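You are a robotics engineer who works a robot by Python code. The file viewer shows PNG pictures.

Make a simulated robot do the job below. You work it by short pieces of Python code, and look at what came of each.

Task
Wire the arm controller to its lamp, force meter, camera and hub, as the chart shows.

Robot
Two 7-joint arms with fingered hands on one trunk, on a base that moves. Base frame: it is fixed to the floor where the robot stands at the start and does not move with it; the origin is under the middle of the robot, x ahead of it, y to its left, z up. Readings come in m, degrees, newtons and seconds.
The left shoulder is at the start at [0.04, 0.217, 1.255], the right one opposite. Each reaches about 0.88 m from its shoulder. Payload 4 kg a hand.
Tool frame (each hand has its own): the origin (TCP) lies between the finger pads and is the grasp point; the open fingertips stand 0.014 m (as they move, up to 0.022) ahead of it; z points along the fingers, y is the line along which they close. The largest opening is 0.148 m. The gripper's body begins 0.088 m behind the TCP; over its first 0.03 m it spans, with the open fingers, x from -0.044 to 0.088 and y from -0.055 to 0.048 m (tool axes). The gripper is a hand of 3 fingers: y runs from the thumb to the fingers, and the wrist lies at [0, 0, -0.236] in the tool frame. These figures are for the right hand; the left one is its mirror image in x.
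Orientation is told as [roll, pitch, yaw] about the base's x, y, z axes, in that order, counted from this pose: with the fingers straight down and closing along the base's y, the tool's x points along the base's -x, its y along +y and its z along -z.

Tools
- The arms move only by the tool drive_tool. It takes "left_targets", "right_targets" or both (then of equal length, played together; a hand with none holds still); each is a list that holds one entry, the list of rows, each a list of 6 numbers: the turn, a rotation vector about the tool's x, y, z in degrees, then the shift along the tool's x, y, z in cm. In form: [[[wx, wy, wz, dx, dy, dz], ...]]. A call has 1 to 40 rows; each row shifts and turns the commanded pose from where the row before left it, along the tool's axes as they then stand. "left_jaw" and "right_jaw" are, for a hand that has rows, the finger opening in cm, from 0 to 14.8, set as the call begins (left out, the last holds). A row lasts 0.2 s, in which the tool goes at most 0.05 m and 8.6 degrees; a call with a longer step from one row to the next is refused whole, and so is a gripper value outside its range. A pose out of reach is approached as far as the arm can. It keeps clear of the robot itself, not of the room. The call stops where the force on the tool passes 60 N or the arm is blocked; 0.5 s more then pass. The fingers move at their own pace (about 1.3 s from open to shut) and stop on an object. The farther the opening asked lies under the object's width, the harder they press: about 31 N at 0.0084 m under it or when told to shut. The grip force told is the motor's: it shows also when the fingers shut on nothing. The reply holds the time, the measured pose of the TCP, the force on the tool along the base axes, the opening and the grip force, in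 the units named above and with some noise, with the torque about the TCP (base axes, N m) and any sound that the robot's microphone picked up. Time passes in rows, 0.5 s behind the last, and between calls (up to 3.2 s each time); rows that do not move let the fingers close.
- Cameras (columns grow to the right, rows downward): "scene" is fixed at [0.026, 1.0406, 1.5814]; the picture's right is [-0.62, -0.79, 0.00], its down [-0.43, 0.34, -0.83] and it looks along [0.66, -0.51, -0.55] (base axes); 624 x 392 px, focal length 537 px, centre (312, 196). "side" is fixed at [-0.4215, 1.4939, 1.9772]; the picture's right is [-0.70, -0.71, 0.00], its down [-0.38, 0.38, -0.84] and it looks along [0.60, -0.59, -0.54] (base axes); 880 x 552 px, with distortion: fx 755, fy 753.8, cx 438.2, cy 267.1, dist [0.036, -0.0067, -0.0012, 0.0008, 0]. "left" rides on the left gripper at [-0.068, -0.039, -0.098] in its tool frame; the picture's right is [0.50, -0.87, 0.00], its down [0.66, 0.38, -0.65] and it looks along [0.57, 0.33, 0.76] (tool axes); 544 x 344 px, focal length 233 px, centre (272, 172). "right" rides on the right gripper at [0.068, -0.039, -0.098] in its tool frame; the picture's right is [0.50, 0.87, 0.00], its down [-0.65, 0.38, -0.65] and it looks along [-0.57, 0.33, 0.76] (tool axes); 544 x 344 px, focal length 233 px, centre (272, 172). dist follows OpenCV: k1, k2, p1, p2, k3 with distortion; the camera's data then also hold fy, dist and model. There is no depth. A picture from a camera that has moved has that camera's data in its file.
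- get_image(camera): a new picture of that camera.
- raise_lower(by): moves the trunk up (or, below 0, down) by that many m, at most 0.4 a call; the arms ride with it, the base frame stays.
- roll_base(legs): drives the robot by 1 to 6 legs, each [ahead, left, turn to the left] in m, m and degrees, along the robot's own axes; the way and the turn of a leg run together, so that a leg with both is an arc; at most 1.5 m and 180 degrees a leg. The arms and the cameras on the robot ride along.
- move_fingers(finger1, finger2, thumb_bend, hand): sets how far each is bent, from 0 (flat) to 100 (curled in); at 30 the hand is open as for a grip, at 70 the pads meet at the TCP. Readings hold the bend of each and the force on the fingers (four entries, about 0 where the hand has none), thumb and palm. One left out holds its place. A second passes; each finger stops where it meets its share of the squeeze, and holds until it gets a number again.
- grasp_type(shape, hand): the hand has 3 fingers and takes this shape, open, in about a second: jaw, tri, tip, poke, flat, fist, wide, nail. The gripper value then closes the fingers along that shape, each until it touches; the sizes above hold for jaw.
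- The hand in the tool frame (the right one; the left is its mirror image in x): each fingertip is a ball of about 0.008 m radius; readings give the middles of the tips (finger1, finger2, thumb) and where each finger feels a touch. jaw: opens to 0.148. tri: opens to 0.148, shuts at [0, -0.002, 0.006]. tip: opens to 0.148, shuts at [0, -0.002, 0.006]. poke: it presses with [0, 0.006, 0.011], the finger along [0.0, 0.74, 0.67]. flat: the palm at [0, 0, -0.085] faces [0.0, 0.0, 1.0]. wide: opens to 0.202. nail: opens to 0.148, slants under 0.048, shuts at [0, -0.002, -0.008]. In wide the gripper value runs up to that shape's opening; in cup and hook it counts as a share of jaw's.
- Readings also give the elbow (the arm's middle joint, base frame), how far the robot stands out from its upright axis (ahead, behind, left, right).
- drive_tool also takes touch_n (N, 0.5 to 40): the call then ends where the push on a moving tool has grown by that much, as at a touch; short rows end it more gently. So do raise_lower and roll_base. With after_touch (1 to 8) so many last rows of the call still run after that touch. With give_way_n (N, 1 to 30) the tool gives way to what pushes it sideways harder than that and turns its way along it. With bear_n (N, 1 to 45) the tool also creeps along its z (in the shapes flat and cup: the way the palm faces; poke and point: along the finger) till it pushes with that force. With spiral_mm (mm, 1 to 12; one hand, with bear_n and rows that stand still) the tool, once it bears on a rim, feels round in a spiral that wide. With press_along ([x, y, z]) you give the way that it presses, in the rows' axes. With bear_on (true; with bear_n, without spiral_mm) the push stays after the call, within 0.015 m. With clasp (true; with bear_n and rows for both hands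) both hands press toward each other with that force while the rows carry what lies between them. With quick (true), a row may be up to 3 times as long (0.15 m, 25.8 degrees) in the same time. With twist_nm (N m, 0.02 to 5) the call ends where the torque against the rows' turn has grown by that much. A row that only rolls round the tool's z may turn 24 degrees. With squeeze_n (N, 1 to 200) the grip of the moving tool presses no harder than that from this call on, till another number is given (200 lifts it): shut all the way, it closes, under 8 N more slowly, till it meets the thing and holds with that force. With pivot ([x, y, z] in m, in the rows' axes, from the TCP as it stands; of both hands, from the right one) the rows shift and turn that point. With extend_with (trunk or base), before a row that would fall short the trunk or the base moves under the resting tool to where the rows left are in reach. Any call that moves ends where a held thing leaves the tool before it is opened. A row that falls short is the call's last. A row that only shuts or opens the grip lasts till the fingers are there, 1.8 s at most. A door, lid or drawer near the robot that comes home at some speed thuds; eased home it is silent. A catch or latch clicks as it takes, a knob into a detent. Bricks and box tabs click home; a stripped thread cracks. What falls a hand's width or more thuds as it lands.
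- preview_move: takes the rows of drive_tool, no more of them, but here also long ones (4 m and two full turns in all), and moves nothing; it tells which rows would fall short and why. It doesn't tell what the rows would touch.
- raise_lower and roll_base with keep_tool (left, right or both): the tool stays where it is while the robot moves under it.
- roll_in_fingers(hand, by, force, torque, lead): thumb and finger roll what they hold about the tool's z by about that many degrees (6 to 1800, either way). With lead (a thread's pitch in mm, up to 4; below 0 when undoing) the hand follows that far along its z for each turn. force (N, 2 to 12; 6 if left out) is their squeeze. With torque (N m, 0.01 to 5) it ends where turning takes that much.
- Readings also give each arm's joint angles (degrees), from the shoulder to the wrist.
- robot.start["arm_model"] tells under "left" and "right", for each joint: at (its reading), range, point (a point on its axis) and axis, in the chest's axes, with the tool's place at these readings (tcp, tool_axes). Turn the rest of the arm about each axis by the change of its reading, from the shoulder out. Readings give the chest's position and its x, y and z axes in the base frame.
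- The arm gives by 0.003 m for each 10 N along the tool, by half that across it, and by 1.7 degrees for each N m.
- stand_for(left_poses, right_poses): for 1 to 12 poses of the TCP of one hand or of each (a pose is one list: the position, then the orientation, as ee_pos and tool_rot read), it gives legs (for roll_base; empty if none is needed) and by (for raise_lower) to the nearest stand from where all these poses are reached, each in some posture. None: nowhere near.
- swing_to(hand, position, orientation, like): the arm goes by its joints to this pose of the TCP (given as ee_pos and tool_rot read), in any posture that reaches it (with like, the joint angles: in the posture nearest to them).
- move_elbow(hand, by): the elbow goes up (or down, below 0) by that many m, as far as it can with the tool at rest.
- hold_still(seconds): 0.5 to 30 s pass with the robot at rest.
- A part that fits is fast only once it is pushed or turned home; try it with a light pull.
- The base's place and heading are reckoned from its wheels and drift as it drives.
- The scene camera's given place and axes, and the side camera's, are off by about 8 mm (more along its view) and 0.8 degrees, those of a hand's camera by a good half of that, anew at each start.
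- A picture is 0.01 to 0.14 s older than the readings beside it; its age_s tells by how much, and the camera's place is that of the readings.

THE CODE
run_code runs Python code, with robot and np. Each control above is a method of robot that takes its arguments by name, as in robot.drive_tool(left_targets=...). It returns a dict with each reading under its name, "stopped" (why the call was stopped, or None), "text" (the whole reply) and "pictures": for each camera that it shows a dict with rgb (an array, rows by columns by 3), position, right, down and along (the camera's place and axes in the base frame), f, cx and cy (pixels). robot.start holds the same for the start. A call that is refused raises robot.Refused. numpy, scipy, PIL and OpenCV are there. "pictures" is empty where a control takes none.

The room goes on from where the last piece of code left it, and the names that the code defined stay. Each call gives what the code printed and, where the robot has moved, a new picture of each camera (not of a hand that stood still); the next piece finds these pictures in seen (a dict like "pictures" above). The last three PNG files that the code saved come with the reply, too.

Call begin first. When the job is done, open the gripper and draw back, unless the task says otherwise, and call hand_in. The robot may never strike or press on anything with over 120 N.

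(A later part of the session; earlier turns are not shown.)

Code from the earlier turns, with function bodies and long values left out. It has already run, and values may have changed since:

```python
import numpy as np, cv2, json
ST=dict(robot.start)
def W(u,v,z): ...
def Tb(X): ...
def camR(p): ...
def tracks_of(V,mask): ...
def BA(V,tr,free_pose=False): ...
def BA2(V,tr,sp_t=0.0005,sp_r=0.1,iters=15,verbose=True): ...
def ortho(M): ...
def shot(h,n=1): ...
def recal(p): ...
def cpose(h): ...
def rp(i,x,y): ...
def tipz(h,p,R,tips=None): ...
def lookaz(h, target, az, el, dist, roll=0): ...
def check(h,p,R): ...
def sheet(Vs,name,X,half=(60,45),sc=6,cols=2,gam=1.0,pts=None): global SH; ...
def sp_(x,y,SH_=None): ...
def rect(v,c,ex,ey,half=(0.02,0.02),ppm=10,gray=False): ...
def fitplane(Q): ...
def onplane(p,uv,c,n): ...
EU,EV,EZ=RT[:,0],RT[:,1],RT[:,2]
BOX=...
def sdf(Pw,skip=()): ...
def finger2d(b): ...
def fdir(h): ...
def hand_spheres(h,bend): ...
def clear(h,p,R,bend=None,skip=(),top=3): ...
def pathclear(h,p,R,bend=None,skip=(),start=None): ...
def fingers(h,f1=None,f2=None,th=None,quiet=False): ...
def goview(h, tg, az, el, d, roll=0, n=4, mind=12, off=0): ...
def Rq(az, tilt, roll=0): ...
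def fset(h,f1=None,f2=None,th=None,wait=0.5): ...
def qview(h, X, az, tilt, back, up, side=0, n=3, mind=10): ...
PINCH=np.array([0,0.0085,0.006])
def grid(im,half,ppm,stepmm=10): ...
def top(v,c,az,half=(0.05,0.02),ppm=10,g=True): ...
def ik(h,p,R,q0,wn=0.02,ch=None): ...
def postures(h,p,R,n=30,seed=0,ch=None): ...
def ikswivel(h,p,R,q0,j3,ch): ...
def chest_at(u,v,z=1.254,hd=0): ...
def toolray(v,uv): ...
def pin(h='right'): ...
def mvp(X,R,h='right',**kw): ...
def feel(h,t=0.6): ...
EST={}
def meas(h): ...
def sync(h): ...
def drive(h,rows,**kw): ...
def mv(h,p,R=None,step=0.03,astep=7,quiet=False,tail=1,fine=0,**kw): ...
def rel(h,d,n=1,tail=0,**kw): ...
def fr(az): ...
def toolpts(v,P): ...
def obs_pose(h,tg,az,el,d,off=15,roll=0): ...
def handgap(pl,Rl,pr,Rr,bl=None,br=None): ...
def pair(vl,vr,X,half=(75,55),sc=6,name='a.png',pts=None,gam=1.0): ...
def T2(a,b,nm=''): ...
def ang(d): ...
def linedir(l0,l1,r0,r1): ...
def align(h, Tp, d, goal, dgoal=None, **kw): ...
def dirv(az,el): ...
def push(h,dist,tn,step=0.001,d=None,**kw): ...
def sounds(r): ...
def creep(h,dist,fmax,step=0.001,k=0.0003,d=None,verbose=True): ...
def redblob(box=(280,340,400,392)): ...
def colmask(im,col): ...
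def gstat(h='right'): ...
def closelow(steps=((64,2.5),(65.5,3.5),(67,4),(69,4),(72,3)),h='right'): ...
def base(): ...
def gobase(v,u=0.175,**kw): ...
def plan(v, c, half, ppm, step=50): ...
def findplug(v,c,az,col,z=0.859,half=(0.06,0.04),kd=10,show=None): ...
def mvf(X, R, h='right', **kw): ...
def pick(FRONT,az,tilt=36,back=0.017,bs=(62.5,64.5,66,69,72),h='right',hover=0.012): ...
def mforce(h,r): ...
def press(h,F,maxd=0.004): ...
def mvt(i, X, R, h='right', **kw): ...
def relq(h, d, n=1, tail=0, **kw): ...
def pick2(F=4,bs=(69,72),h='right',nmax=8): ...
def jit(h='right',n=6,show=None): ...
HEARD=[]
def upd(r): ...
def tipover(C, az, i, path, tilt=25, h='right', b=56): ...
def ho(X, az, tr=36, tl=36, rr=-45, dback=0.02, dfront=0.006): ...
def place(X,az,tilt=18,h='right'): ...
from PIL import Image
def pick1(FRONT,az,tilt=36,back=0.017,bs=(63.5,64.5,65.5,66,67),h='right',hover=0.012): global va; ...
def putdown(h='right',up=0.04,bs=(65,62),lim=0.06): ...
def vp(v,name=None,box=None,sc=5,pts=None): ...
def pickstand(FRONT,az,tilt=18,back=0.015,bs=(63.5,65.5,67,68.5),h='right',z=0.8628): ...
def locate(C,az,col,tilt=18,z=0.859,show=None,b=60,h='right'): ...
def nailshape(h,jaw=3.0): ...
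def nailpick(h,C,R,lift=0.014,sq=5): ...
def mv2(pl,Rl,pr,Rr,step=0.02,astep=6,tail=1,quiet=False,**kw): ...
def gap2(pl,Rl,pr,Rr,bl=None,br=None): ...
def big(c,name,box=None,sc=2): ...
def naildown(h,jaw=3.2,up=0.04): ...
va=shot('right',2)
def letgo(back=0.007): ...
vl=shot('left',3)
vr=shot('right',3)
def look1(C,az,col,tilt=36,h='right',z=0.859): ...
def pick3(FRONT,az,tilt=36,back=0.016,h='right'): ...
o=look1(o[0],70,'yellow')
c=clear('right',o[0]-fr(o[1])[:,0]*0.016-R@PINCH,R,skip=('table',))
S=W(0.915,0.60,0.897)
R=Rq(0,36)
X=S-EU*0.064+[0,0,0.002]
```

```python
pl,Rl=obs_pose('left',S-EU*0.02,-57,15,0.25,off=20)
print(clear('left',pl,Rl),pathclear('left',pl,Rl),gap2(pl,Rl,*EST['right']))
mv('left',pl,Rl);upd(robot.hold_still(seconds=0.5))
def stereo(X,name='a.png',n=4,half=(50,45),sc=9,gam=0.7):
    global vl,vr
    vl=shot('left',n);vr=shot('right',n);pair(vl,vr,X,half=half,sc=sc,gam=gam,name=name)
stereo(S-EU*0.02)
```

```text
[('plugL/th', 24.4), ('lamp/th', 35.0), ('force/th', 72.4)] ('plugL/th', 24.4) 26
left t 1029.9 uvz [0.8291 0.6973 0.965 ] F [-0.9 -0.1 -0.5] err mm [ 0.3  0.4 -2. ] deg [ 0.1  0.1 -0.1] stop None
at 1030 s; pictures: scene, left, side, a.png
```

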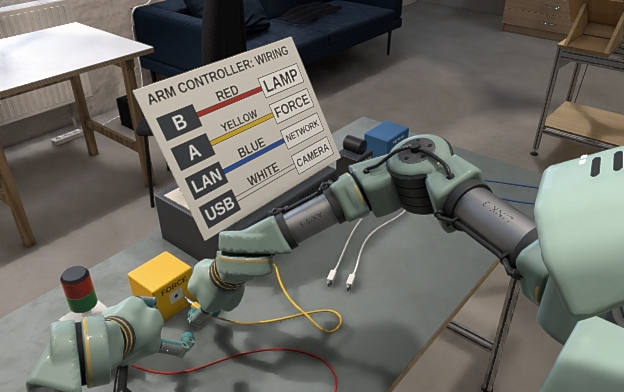

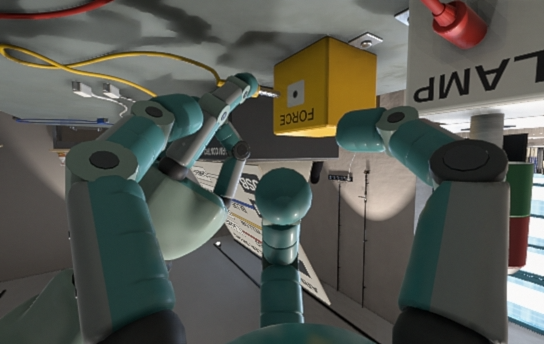

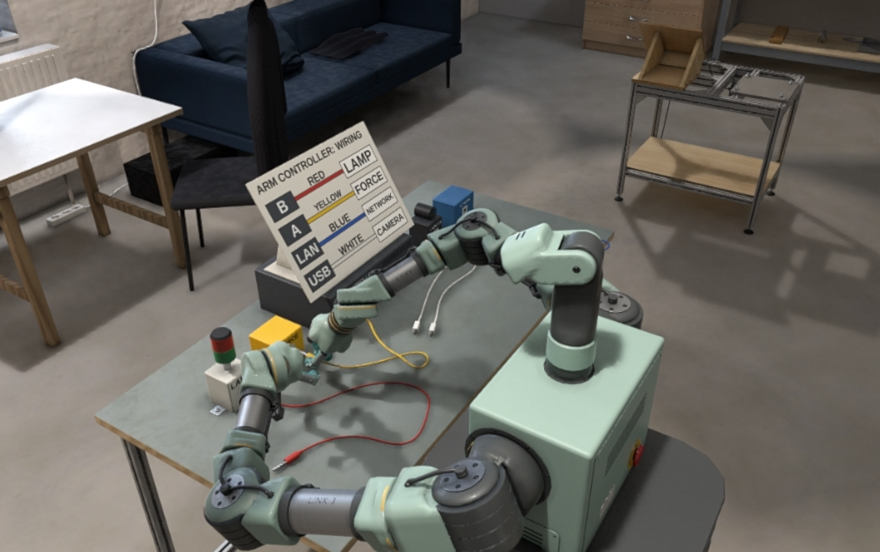

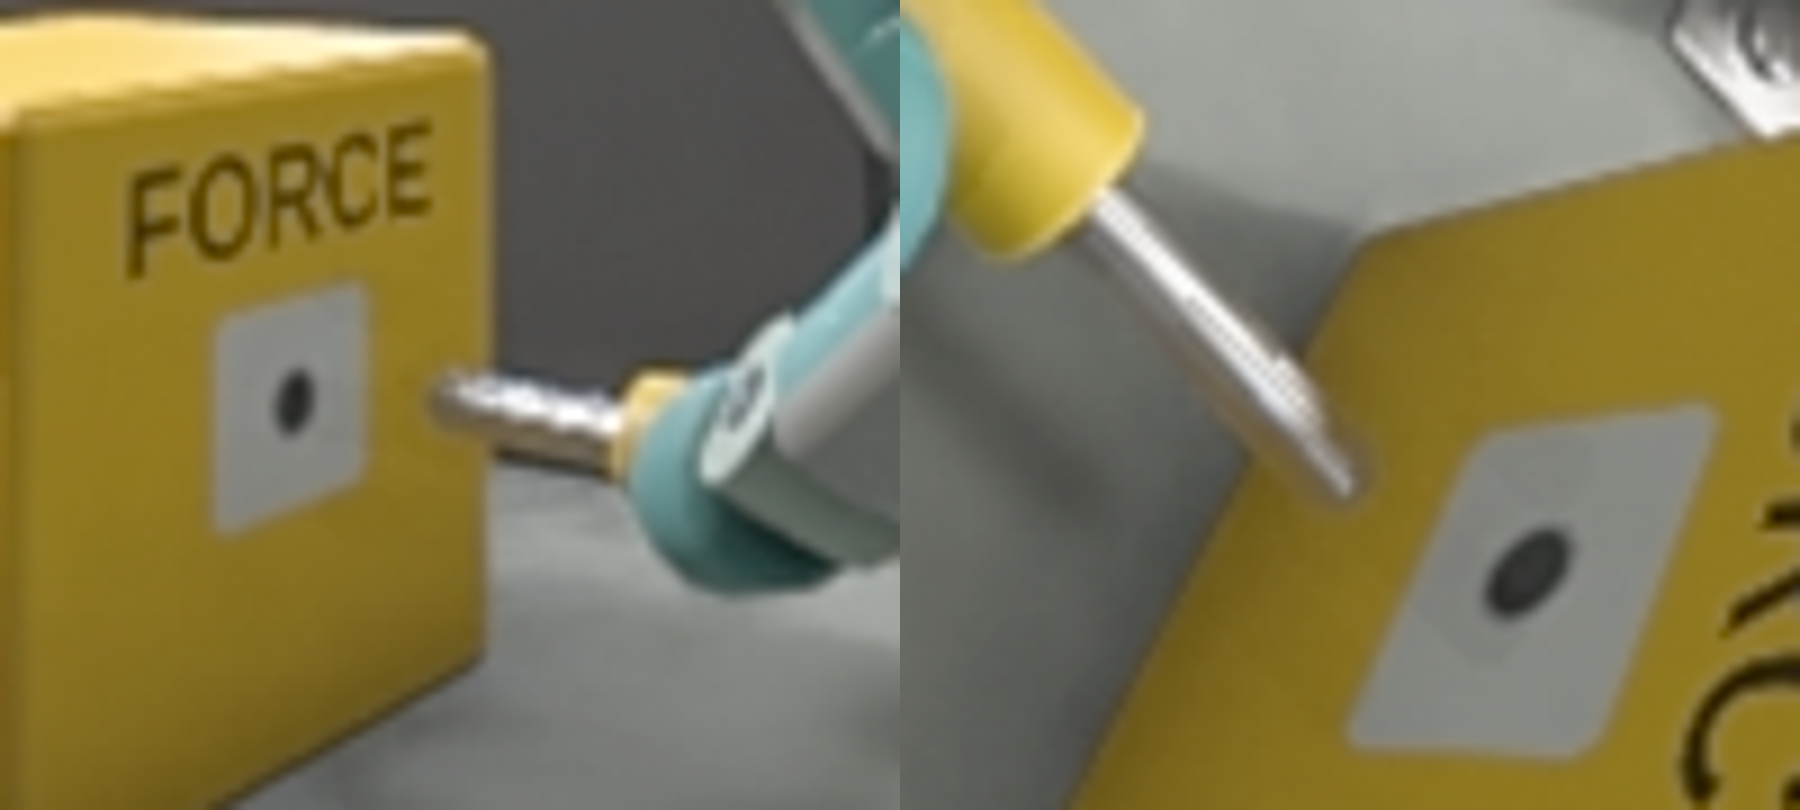

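```python
H=T2((294,402),(1528,574),'hole');Tp=T2((456,399),(1328,470),'tip ball');Fp=T2((640,437),(1067,182),'front')
Q=[T2((215,315),(1722,400)),T2((368,278),(1595,760)),T2((368,482),(1342,745)),T2((213,540),(1485,430))]
print('edge',ang(Q[0]+Q[3]-Q[1]-Q[2]),ang(Tp-Fp),np.linalg.norm(Tp-Fp),ang(linedir((456,399),(640,437),(1328,470),(1067,182))),Tb(Tp-H)*1000)
d=linedir((456,399),(640,437),(1328,470),(1067,182))+(Tp-Fp)/np.linalg.norm(Tp-Fp)
p,R=align('right',Tp,d,H-EU*0.007)
mv('right',p,R,step=0.003,astep=1,tail=2);gstat()
stereo(H-EU*0.02)
```

```text
hole [0.9155 0.602  0.8945] [-0.28 -0.28 -0.23 -0.01]
tip ball [0.8963 0.5959 0.8961] [-0.41 -0.33 -0.3  -0.03]
front [0.8698 0.5982 0.8958] [-1.09 -0.63 -0.76 -0.17]
 [0.9154 0.616  0.9067] [-0.58 -0.68 -0.52  0.01]
 [0.9155 0.5877 0.9068] [-0.11 -0.11 -0.07 -0.  ]
 [0.9157 0.588  0.8823] [0.24 0.2  0.18 0.02]
 [0.9159 0.6164 0.8826] [-0.01 -0.01 -0.01 -0.  ]
edge [89.9  0.2] [-5.   0.5] 0.026597861988542547 [-4.5  0.4] [-19.2179  -6.1672   1.5856]
right t 1031.9 uvz [0.8647 0.6023 0.9069] F [-1.3  0.1  0.9] err mm [-1.6 -0.6 -0.4] deg [ 0.  -0.2  0.2] stop None
  ff [4.1, 4.2] tips [[12.7, 5.2, 6.8], [-12.4, 5.3, 7.6]] contact dz mm [-0.8 -1.1]
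at 1032 s; pictures: scene, right, side, a.png
```

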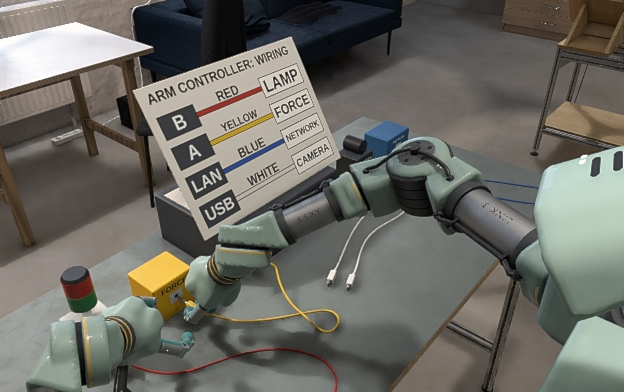

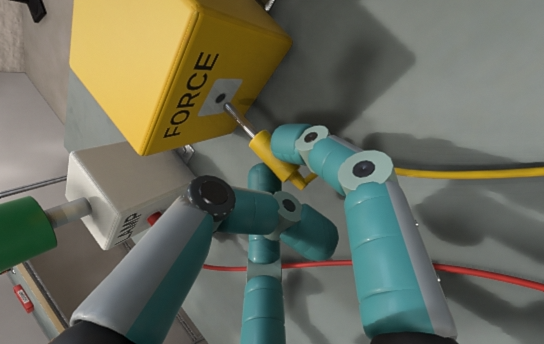

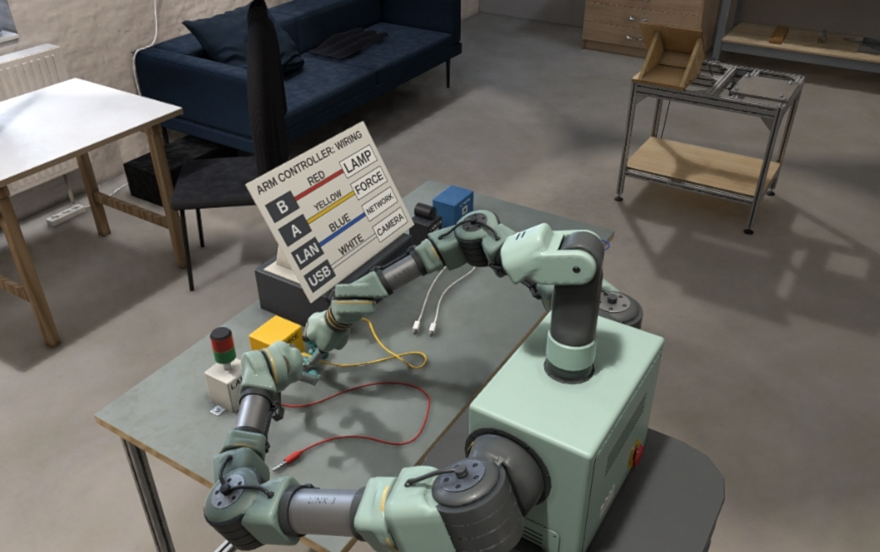

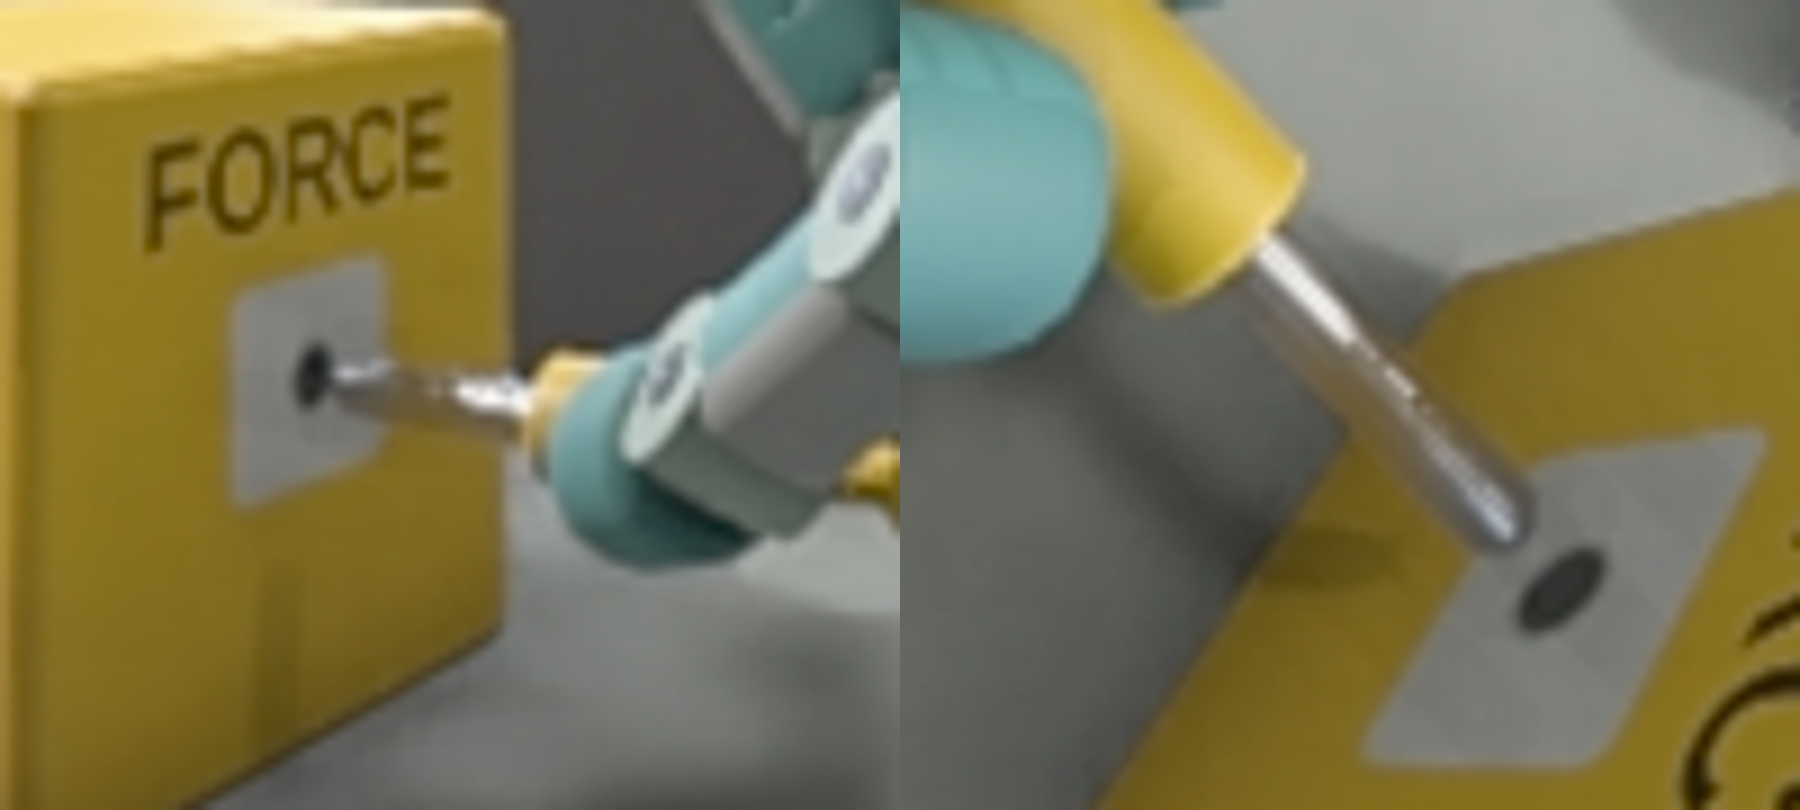

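```python
H=T2((313,376),(1561,591),'hole');Tp=T2((354,387),(1492,510),'tip ball');Fp=T2((550,414),(1229,228),'front')
e=Tb(Tp-H);print(ang(Tp-Fp),'tip-hole mm',e*1000)
rel('right',W(0,-e[1],-e[2]),1,tail=2)
P0=pin()[0]
r=push('right',-e[0]+0.007,1.5)
if not r['stopped']: log=creep('right',0.010,4.0,k=0.00015)
print(Tb(pin()[0]-P0),end='');gstat()
stereo(H-EU*0.02)
```

```text
hole [0.9151 0.6035 0.8954] [0.35 0.3  0.25 0.03]
tip ball [0.908  0.6042 0.8949] [-0.02 -0.01 -0.01 -0.  ]
front [0.8813 0.6033 0.8954] [-0.41 -0.23 -0.27 -0.07]
[ 1.9 -0.9] tip-hole mm [-7.0587  0.6212 -0.4802]
moved [14.8 -1.6  1. ] F [-0.4  0.2 -0.6] ff [3.8, 4.6] tips [[12.7, 5.2, 6.8], [-12.3, 6.4, 7.0]]  []
1.0 [-1.2  0.4 -0.2] [4.1, 4.6] [0.2 5.8 6.9]  
2.0 [-2.6  0.  -0.2] [4.4, 4.8] [-0.6  6.3  6.5]  
3.0 [-1.4  0.4  0.1] [1.3, 1.6] [-0.   7.2  5.4]  
[ 0.0178 -0.0023  0.0012]  ff [1.3, 1.6] tips [[11.9, 7.4, 6.3], [-12.0, 6.9, 4.4]] contact dz mm [-2. -2.]
at 1040 s; pictures: scene, right, side, a.png
```

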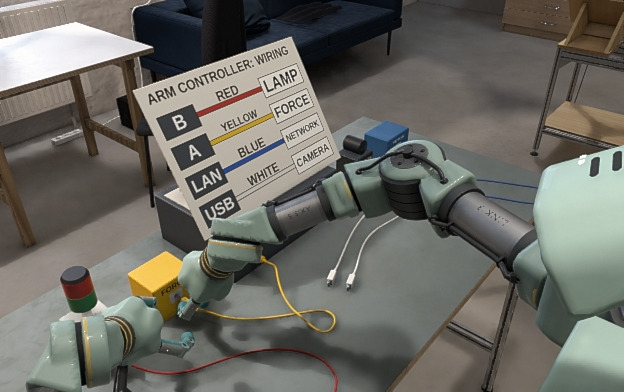

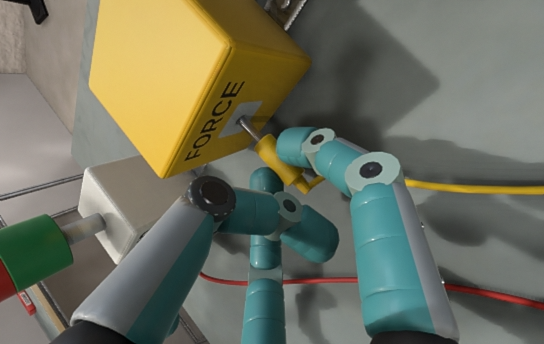

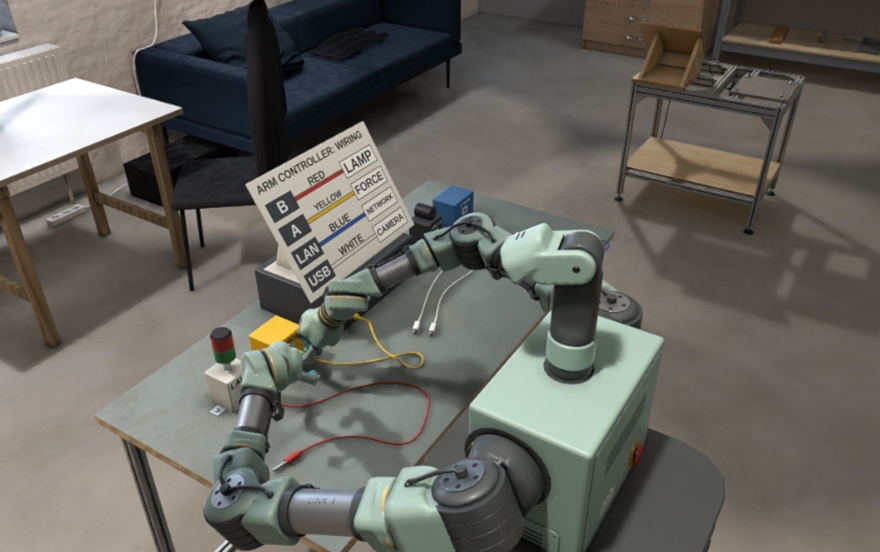

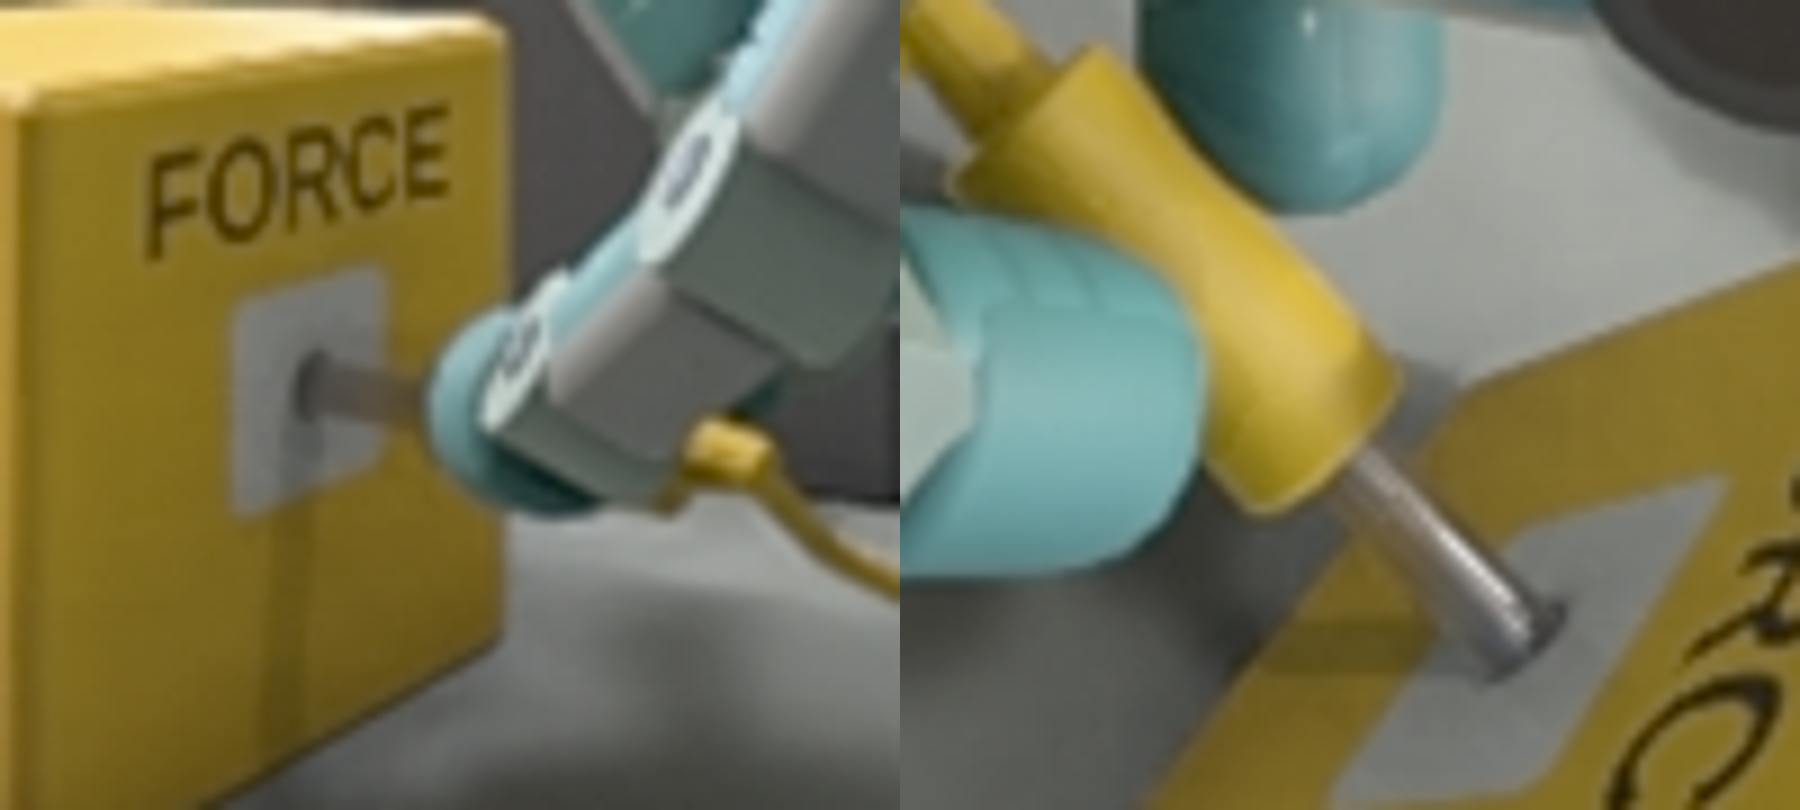

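```python
fingers('right',64.5,64.5,quiet=True)
relq('right',W(-0.009,0,-0.004),3,tail=2);gstat()
stereo(H-EU*0.028)
```

```text
ff [0.1, 0.0] tips [[16.8, 9.8, 6.4], [-16.6, 9.5, 5.2]]
at 1042 s; pictures: scene, right, side, a.png
```

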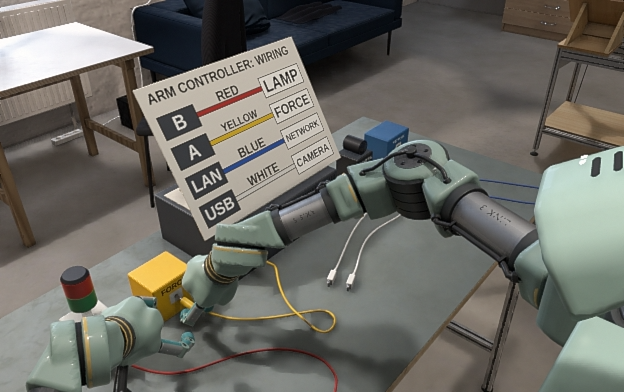

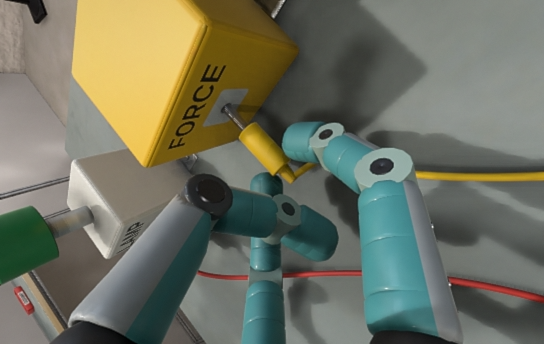

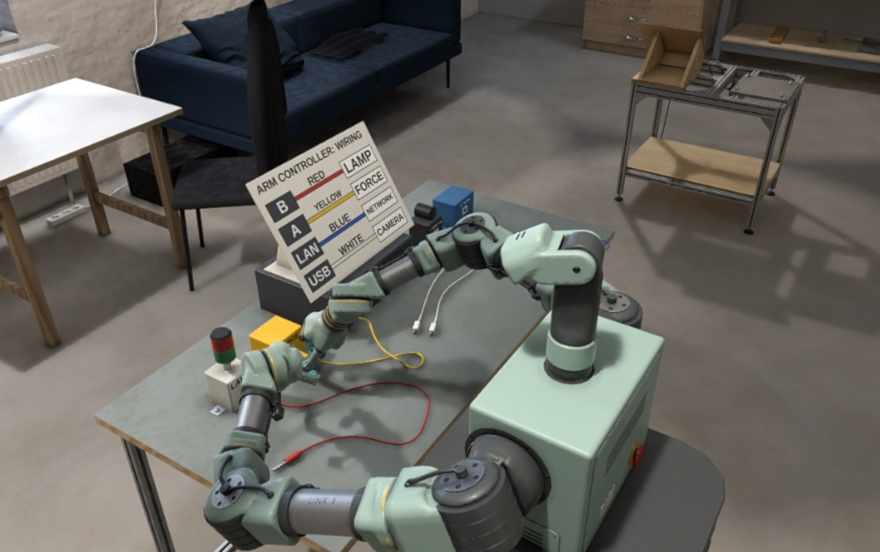

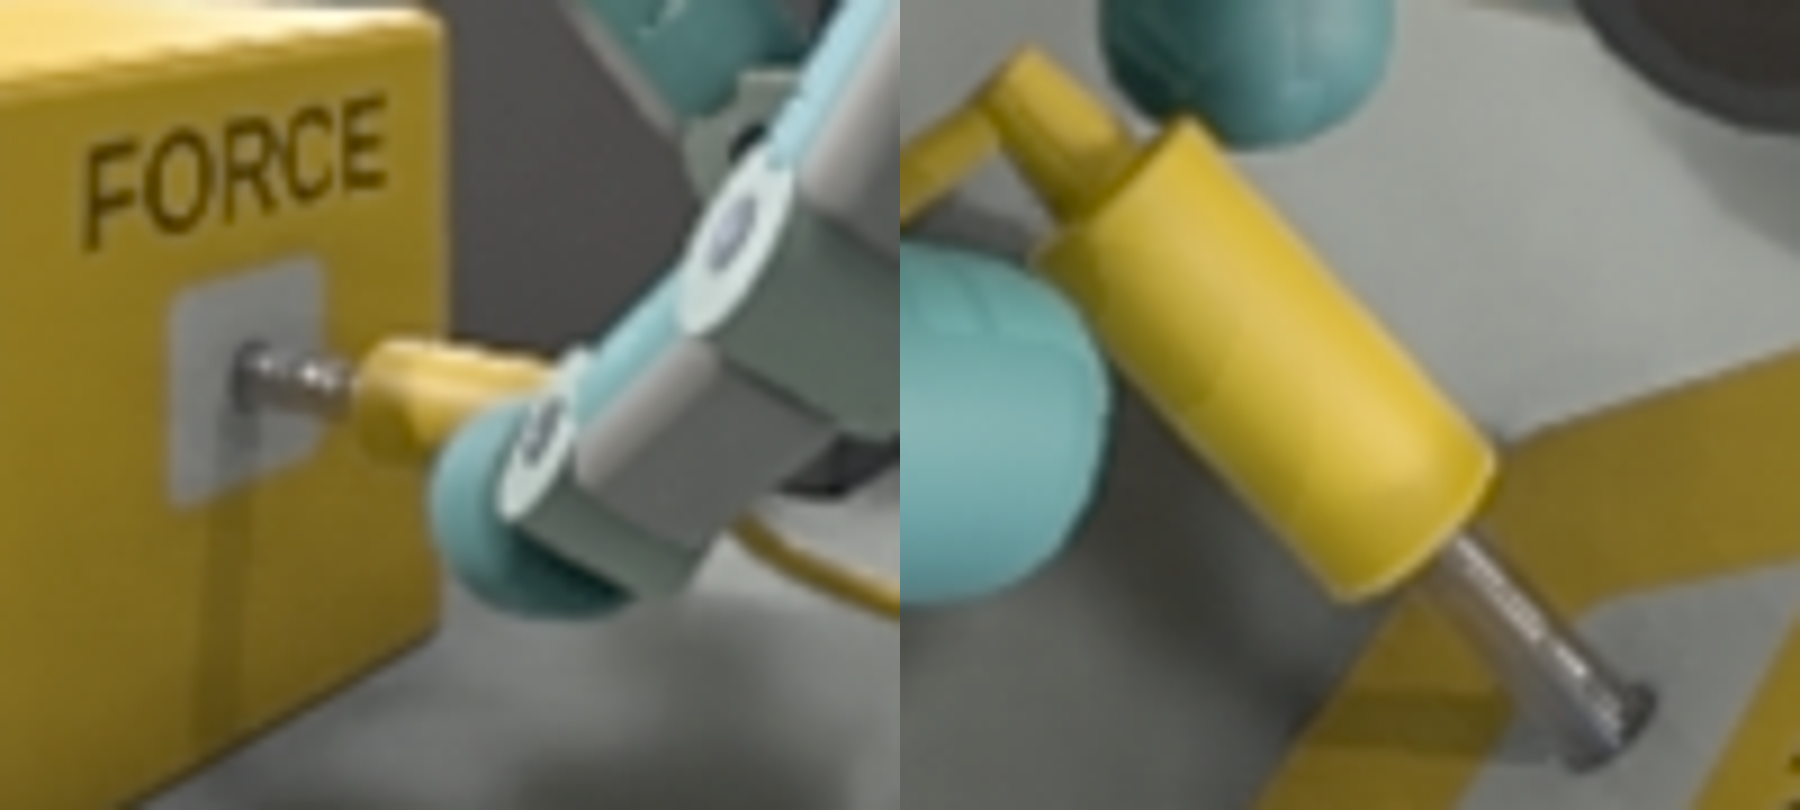

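```python
H=T2((250,376),(1612,727),'hole');Fp=T2((385,400),(1412,528),'front')
print(Tb(Fp-H)*1000,Tb(pin()[0]))
d=(H-Fp)/np.linalg.norm(H-Fp)
G=Fp-EU*0.022+[0,0,-0.0025];mvf(G,EST['right'][1],step=0.002,quiet=True,tail=2)
for b in(65.5,66.3,67,68,69.3): fingers('right',b,b,quiet=True);print(b,feel('right',0.5).round(1),end='');gstat()
P0=pin()[0]
log=creep('right',0.015,8.5,k=0.0001)
print(Tb(pin()[0]-P0),end='');gstat()
stereo(H-EU*0.02)
```

```text
hole [0.9154 0.6024 0.8947] [-0.15 -0.12 -0.11 -0.01]
front [0.8962 0.6014 0.8943] [-0.43 -0.28 -0.29 -0.06]
[-19.196   -0.9783  -0.4255] [0.87   0.601  0.8934]
65.5 [ 0.3 -0.  -0.1]  ff [0.1, 0.0] tips [[14.6, 9.0, 6.2], [-14.6, 9.3, 6.7]] 
66.3 [ 0.2 -0.2 -0.2]  ff [2.1, 1.8] tips [[13.7, 8.7, 5.1], [-14.2, 7.7, 4.6]] contact dz mm [0.8 0.4]
67 [-1.4 -0.6 -0. ]  ff [5.7, 5.2] tips [[13.1, 5.0, 6.5], [-12.5, 5.6, 7.4]] contact dz mm [0.9 0.3]
68 [-1.7 -0.1  0.1]  ff [4.5, 4.3] tips [[13.3, 5.2, 6.9], [-12.6, 6.3, 7.1]] contact dz mm [0.6 2.7]
69.3 [-2.8 -0.1  0. ]  ff [9.2, 9.7] tips [[13.4, 4.7, 9.4], [-10.0, 5.3, 7.6]] contact dz mm [2.1 0.5]
1.0 [-4.   0.2 -0.2] [9.3, 9.8] [1.7 5.  8.5]  
2.0 [-4.3 -0.2 -0. ] [9.5, 9.9] [1.7 5.  8.5]  
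3.0 [-5.4  0.1 -0.1] [9.7, 10.1] [1.6 6.2 8.8]  
4.0 [-3.8 -0.   0. ] [9.6, 9.9] [1.3 5.9 8.8]  
5.0 [-4.2 -0.4 -0.2] [9.8, 9.8] [1.3 5.9 8.8]  
6.0 [-4.6  0.3 -0.1] [9.5, 10.1] [1.3 5.9 8.8]  
7.0 [-4.3 -0.3 -0.1] [9.7, 9.9] [1.3 5.9 8.8]  
8.0 [-4.8 -0.1 -0.2] [9.5, 9.8] [1.3 5.9 8.8]  
9.0 [-5.3  0.5  0.3] [9.3, 10.2] [1.3 6.  8.8]  
10.0 [-5.8  0.3  0.1] [9.5, 10.0] [1.3 6.  8.8]  
11.0 [-6.   0.   0.4] [9.6, 10.1] [1.3 6.  8.8]  
12.0 [-7.   0.1 -0.3] [9.7, 10.1] [1.3 6.  8.8]  
13.0 [-7.   0.3  0.1] [9.7, 10.0] [1.7 6.9 9.1]  
14.0 [-7.9  0.6  0.3] [9.2, 10.0] [1.7 6.9 9.1]  
15.0 [-7.4  0.5 -0.1] [9.1, 9.9] [1.7 6.9 9.1]  
[ 0.01    0.0016 -0.0003]  ff [9.1, 9.9] tips [[13.5, 7.2, 10.4], [-10.0, 6.6, 7.8]] contact dz mm [2.7 1.1]
at 1066 s; pictures: scene, right, side, a.png
```

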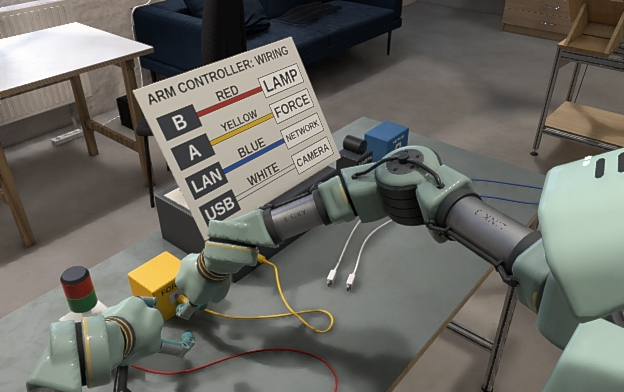

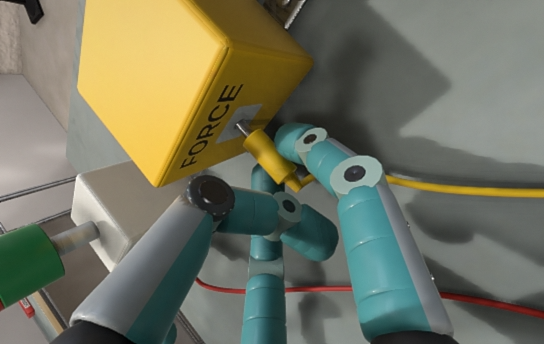

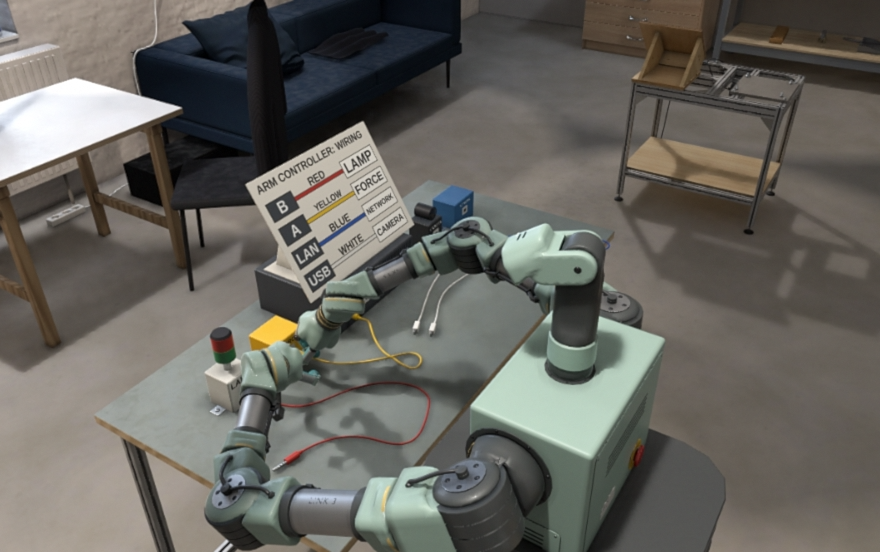

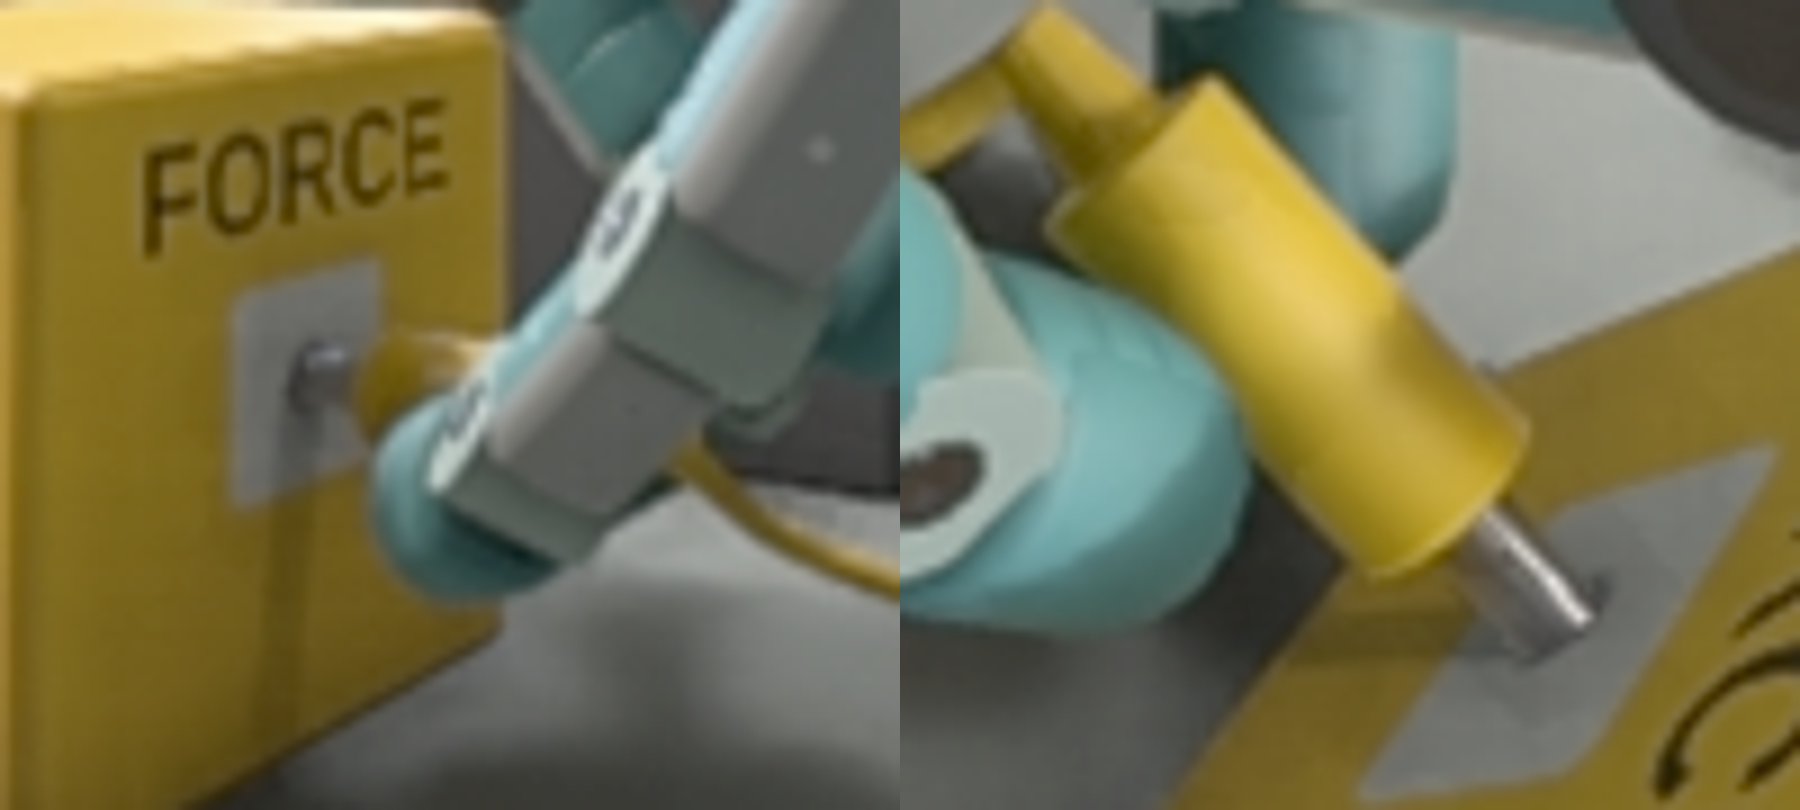

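```python
relq('right',W(-0.003,0,0),2,tail=1)
fingers('right',62,62,quiet=True);gstat()
G=H-EU*0.0515+[0,0,-0.001];mvf(G,EST['right'][1],step=0.004,quiet=True,tail=2)
stereo(H-EU*0.028,'b.png',n=2)
for b in(65,67,70,75): fingers('right',b,b,quiet=True);print(b,feel('right',0.5).round(1),end='');gstat()
stereo(H-EU*0.028,n=2)
```

```text
ff [0.1, 0.1] tips [[19.3, 11.1, 6.4], [-19.4, 12.5, 5.3]] 
65 [-0.1  0.   0.1]  ff [0.0, 0.1] tips [[15.3, 9.1, 5.8], [-15.5, 9.1, 5.1]] 
67 [-0.2  0.1 -0.2]  ff [0.0, 0.0] tips [[12.1, 6.8, 5.9], [-12.3, 7.1, 5.4]] 
70 [-5.1 -0.2  0.2]  ff [9.3, 8.7] tips [[9.6, 4.1, 6.9], [-9.1, 2.5, 6.0]] contact dz mm [ 0.1 -1. ]
75 [-2.9  0.6 -0. ]  ff [5.9, 6.5] tips [[10.7, 3.7, 4.2], [-8.9, 3.0, 4.6]] contact dz mm [-0.5 -0.9]
at 1076 s; pictures: scene, right, side, b.png, a.png
```

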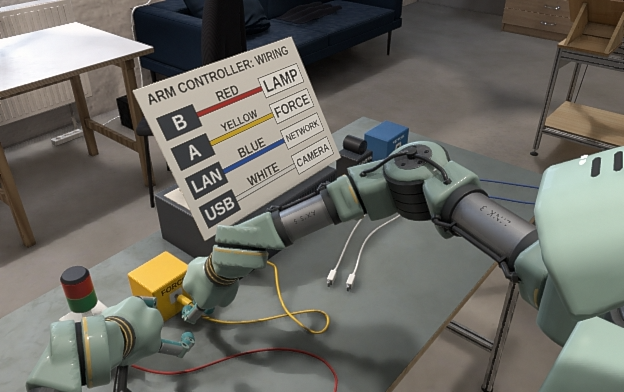

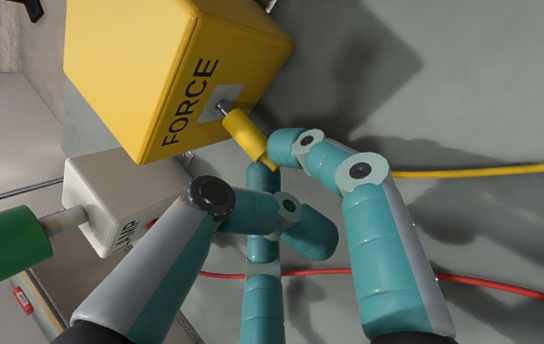

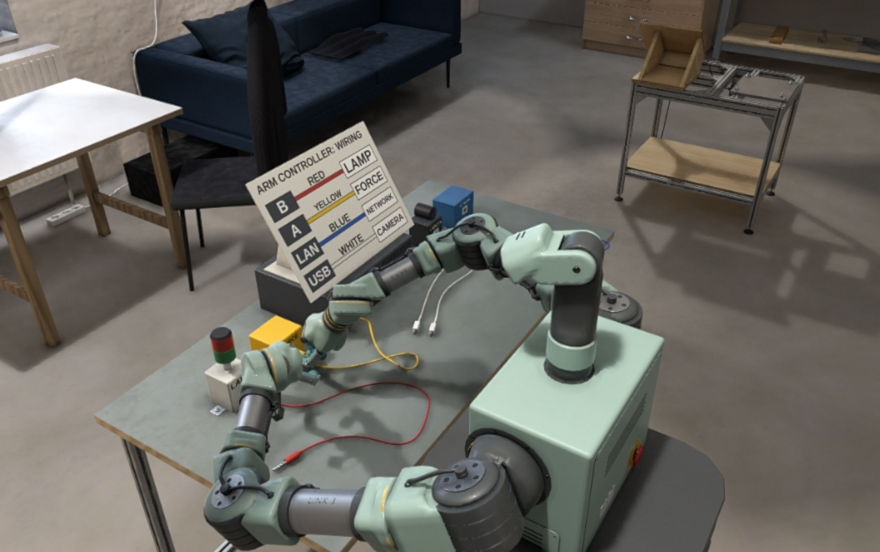

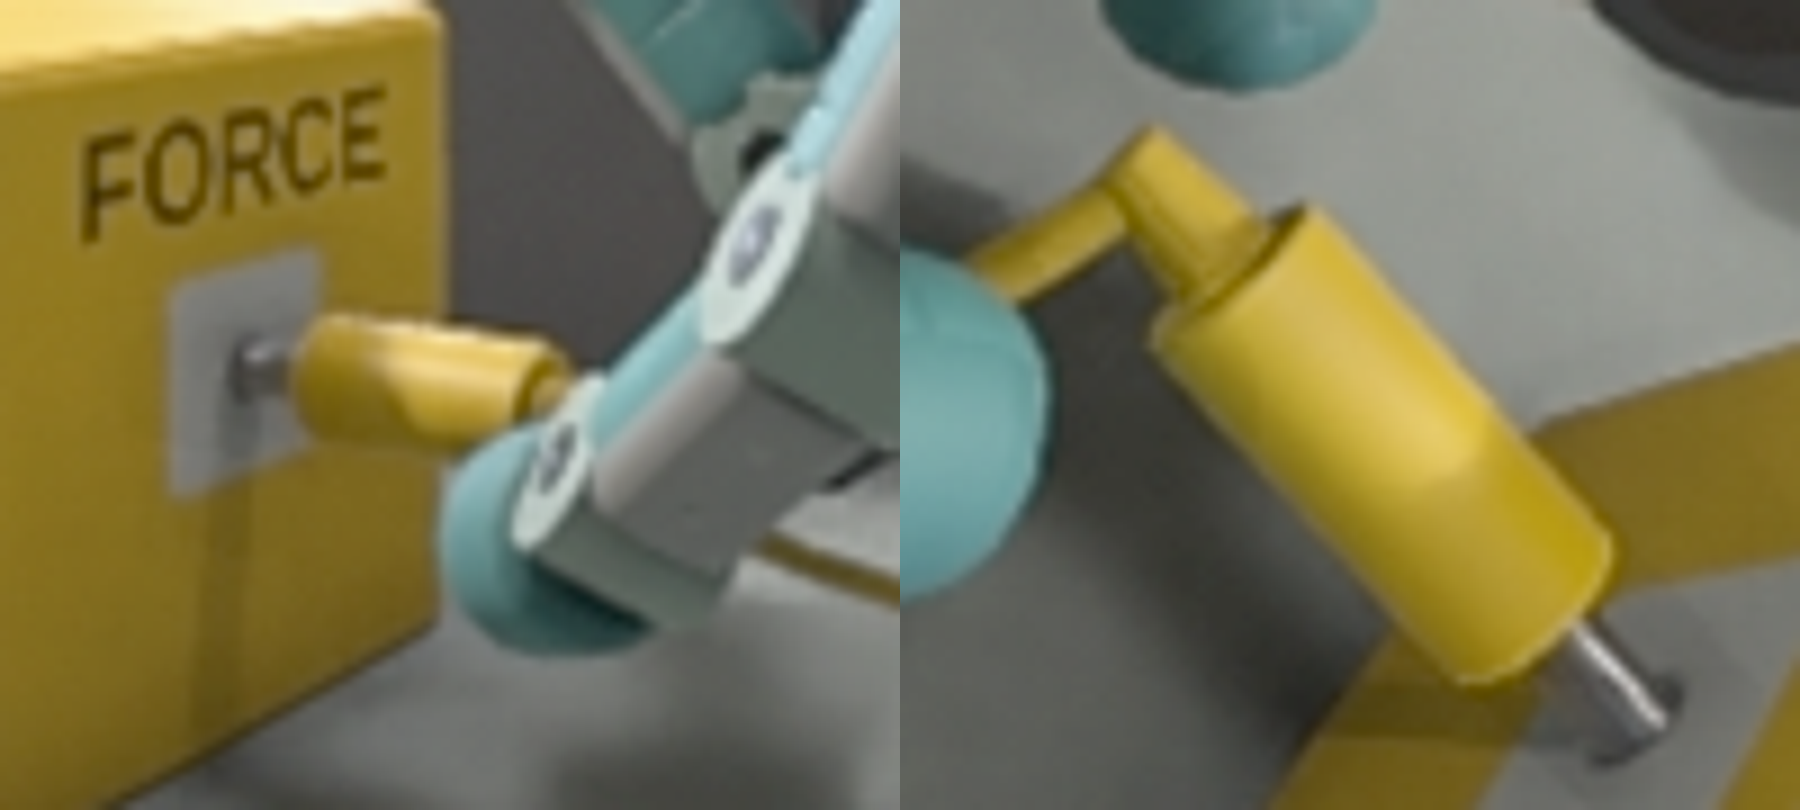

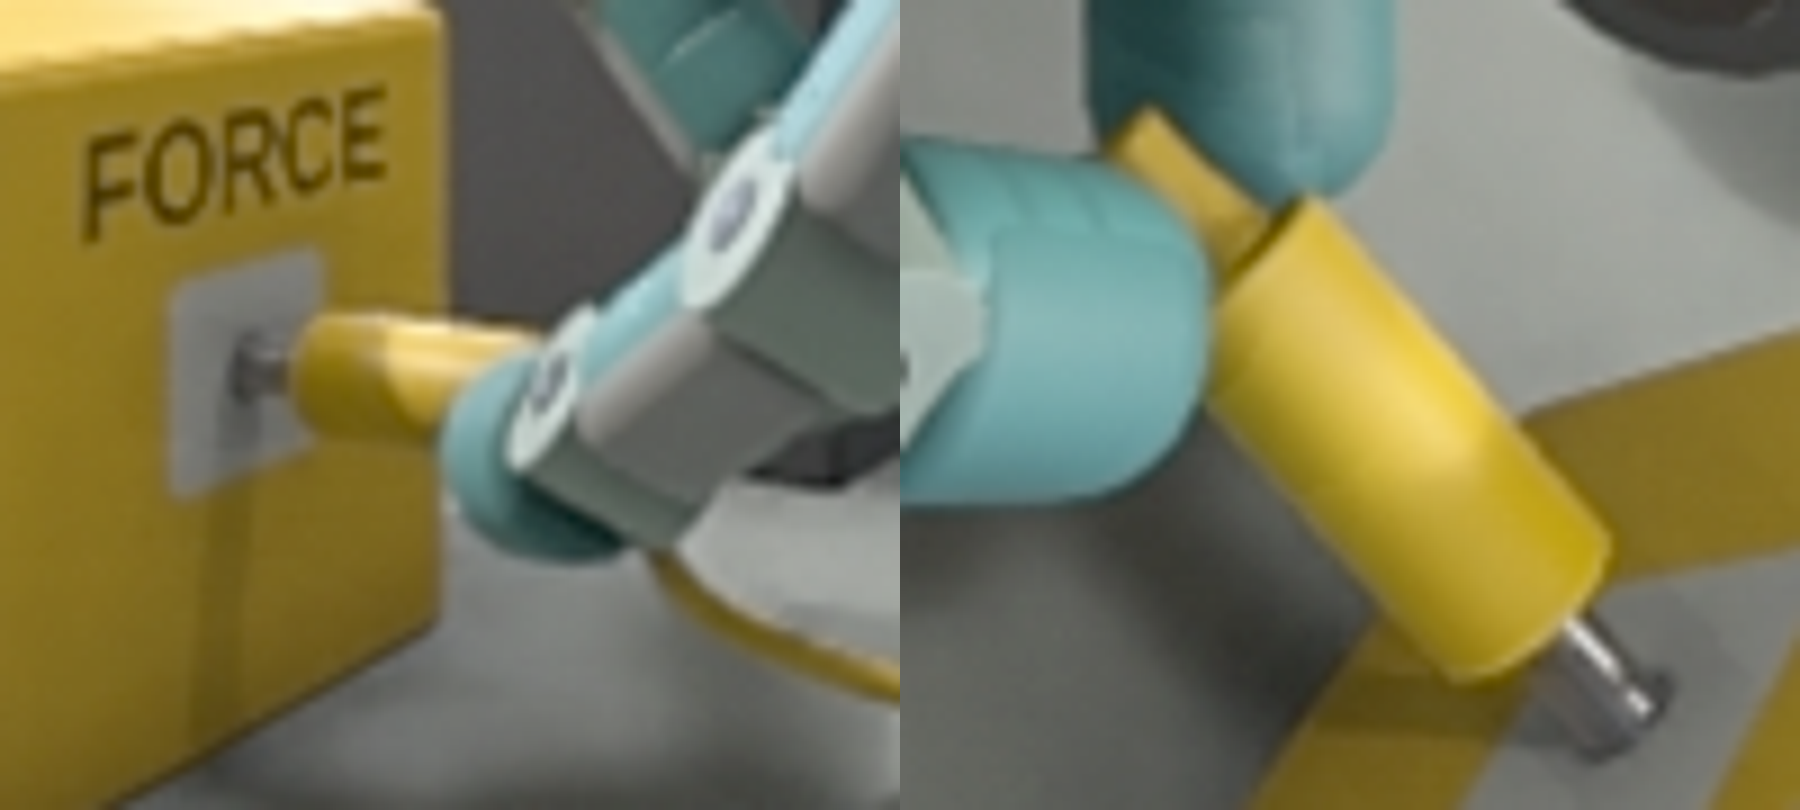

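```python
P0=pin()[0];n0=len(HEARD)
r=rel('right',W(0.023,0,0.0015),16,touch_n=18);print(r['stopped'],feel('right').round(1),Tb(pin()[0]-P0),end='');gstat()
stereo(H-EU*0.02,'b.png',n=2)
if len(HEARD)>n0:
    letgo(0.008);stereo(H-EU*0.02,n=3)
```

```text
** heard: snap
None [-16.7   0.    0.8] [0.0176 0.0017 0.0014]  ff [11.3, 12.1] tips [[8.9, 9.5, 4.5], [-8.6, 7.2, 5.0]] contact dz mm [ 0.4 -1.2]
[-6.  -0.4 -1.9]  ff [6.9, 6.8] tips [[9.9, 5.7, 5.3], [-9.5, 5.4, 4.8]] contact dz mm [1.  0.2]
  ff [0.0, 0.0] tips [[20.7, 11.7, 6.7], [-21.9, 12.1, 6.5]]
at 1086 s; pictures: scene, right, side, b.png, a.png
```

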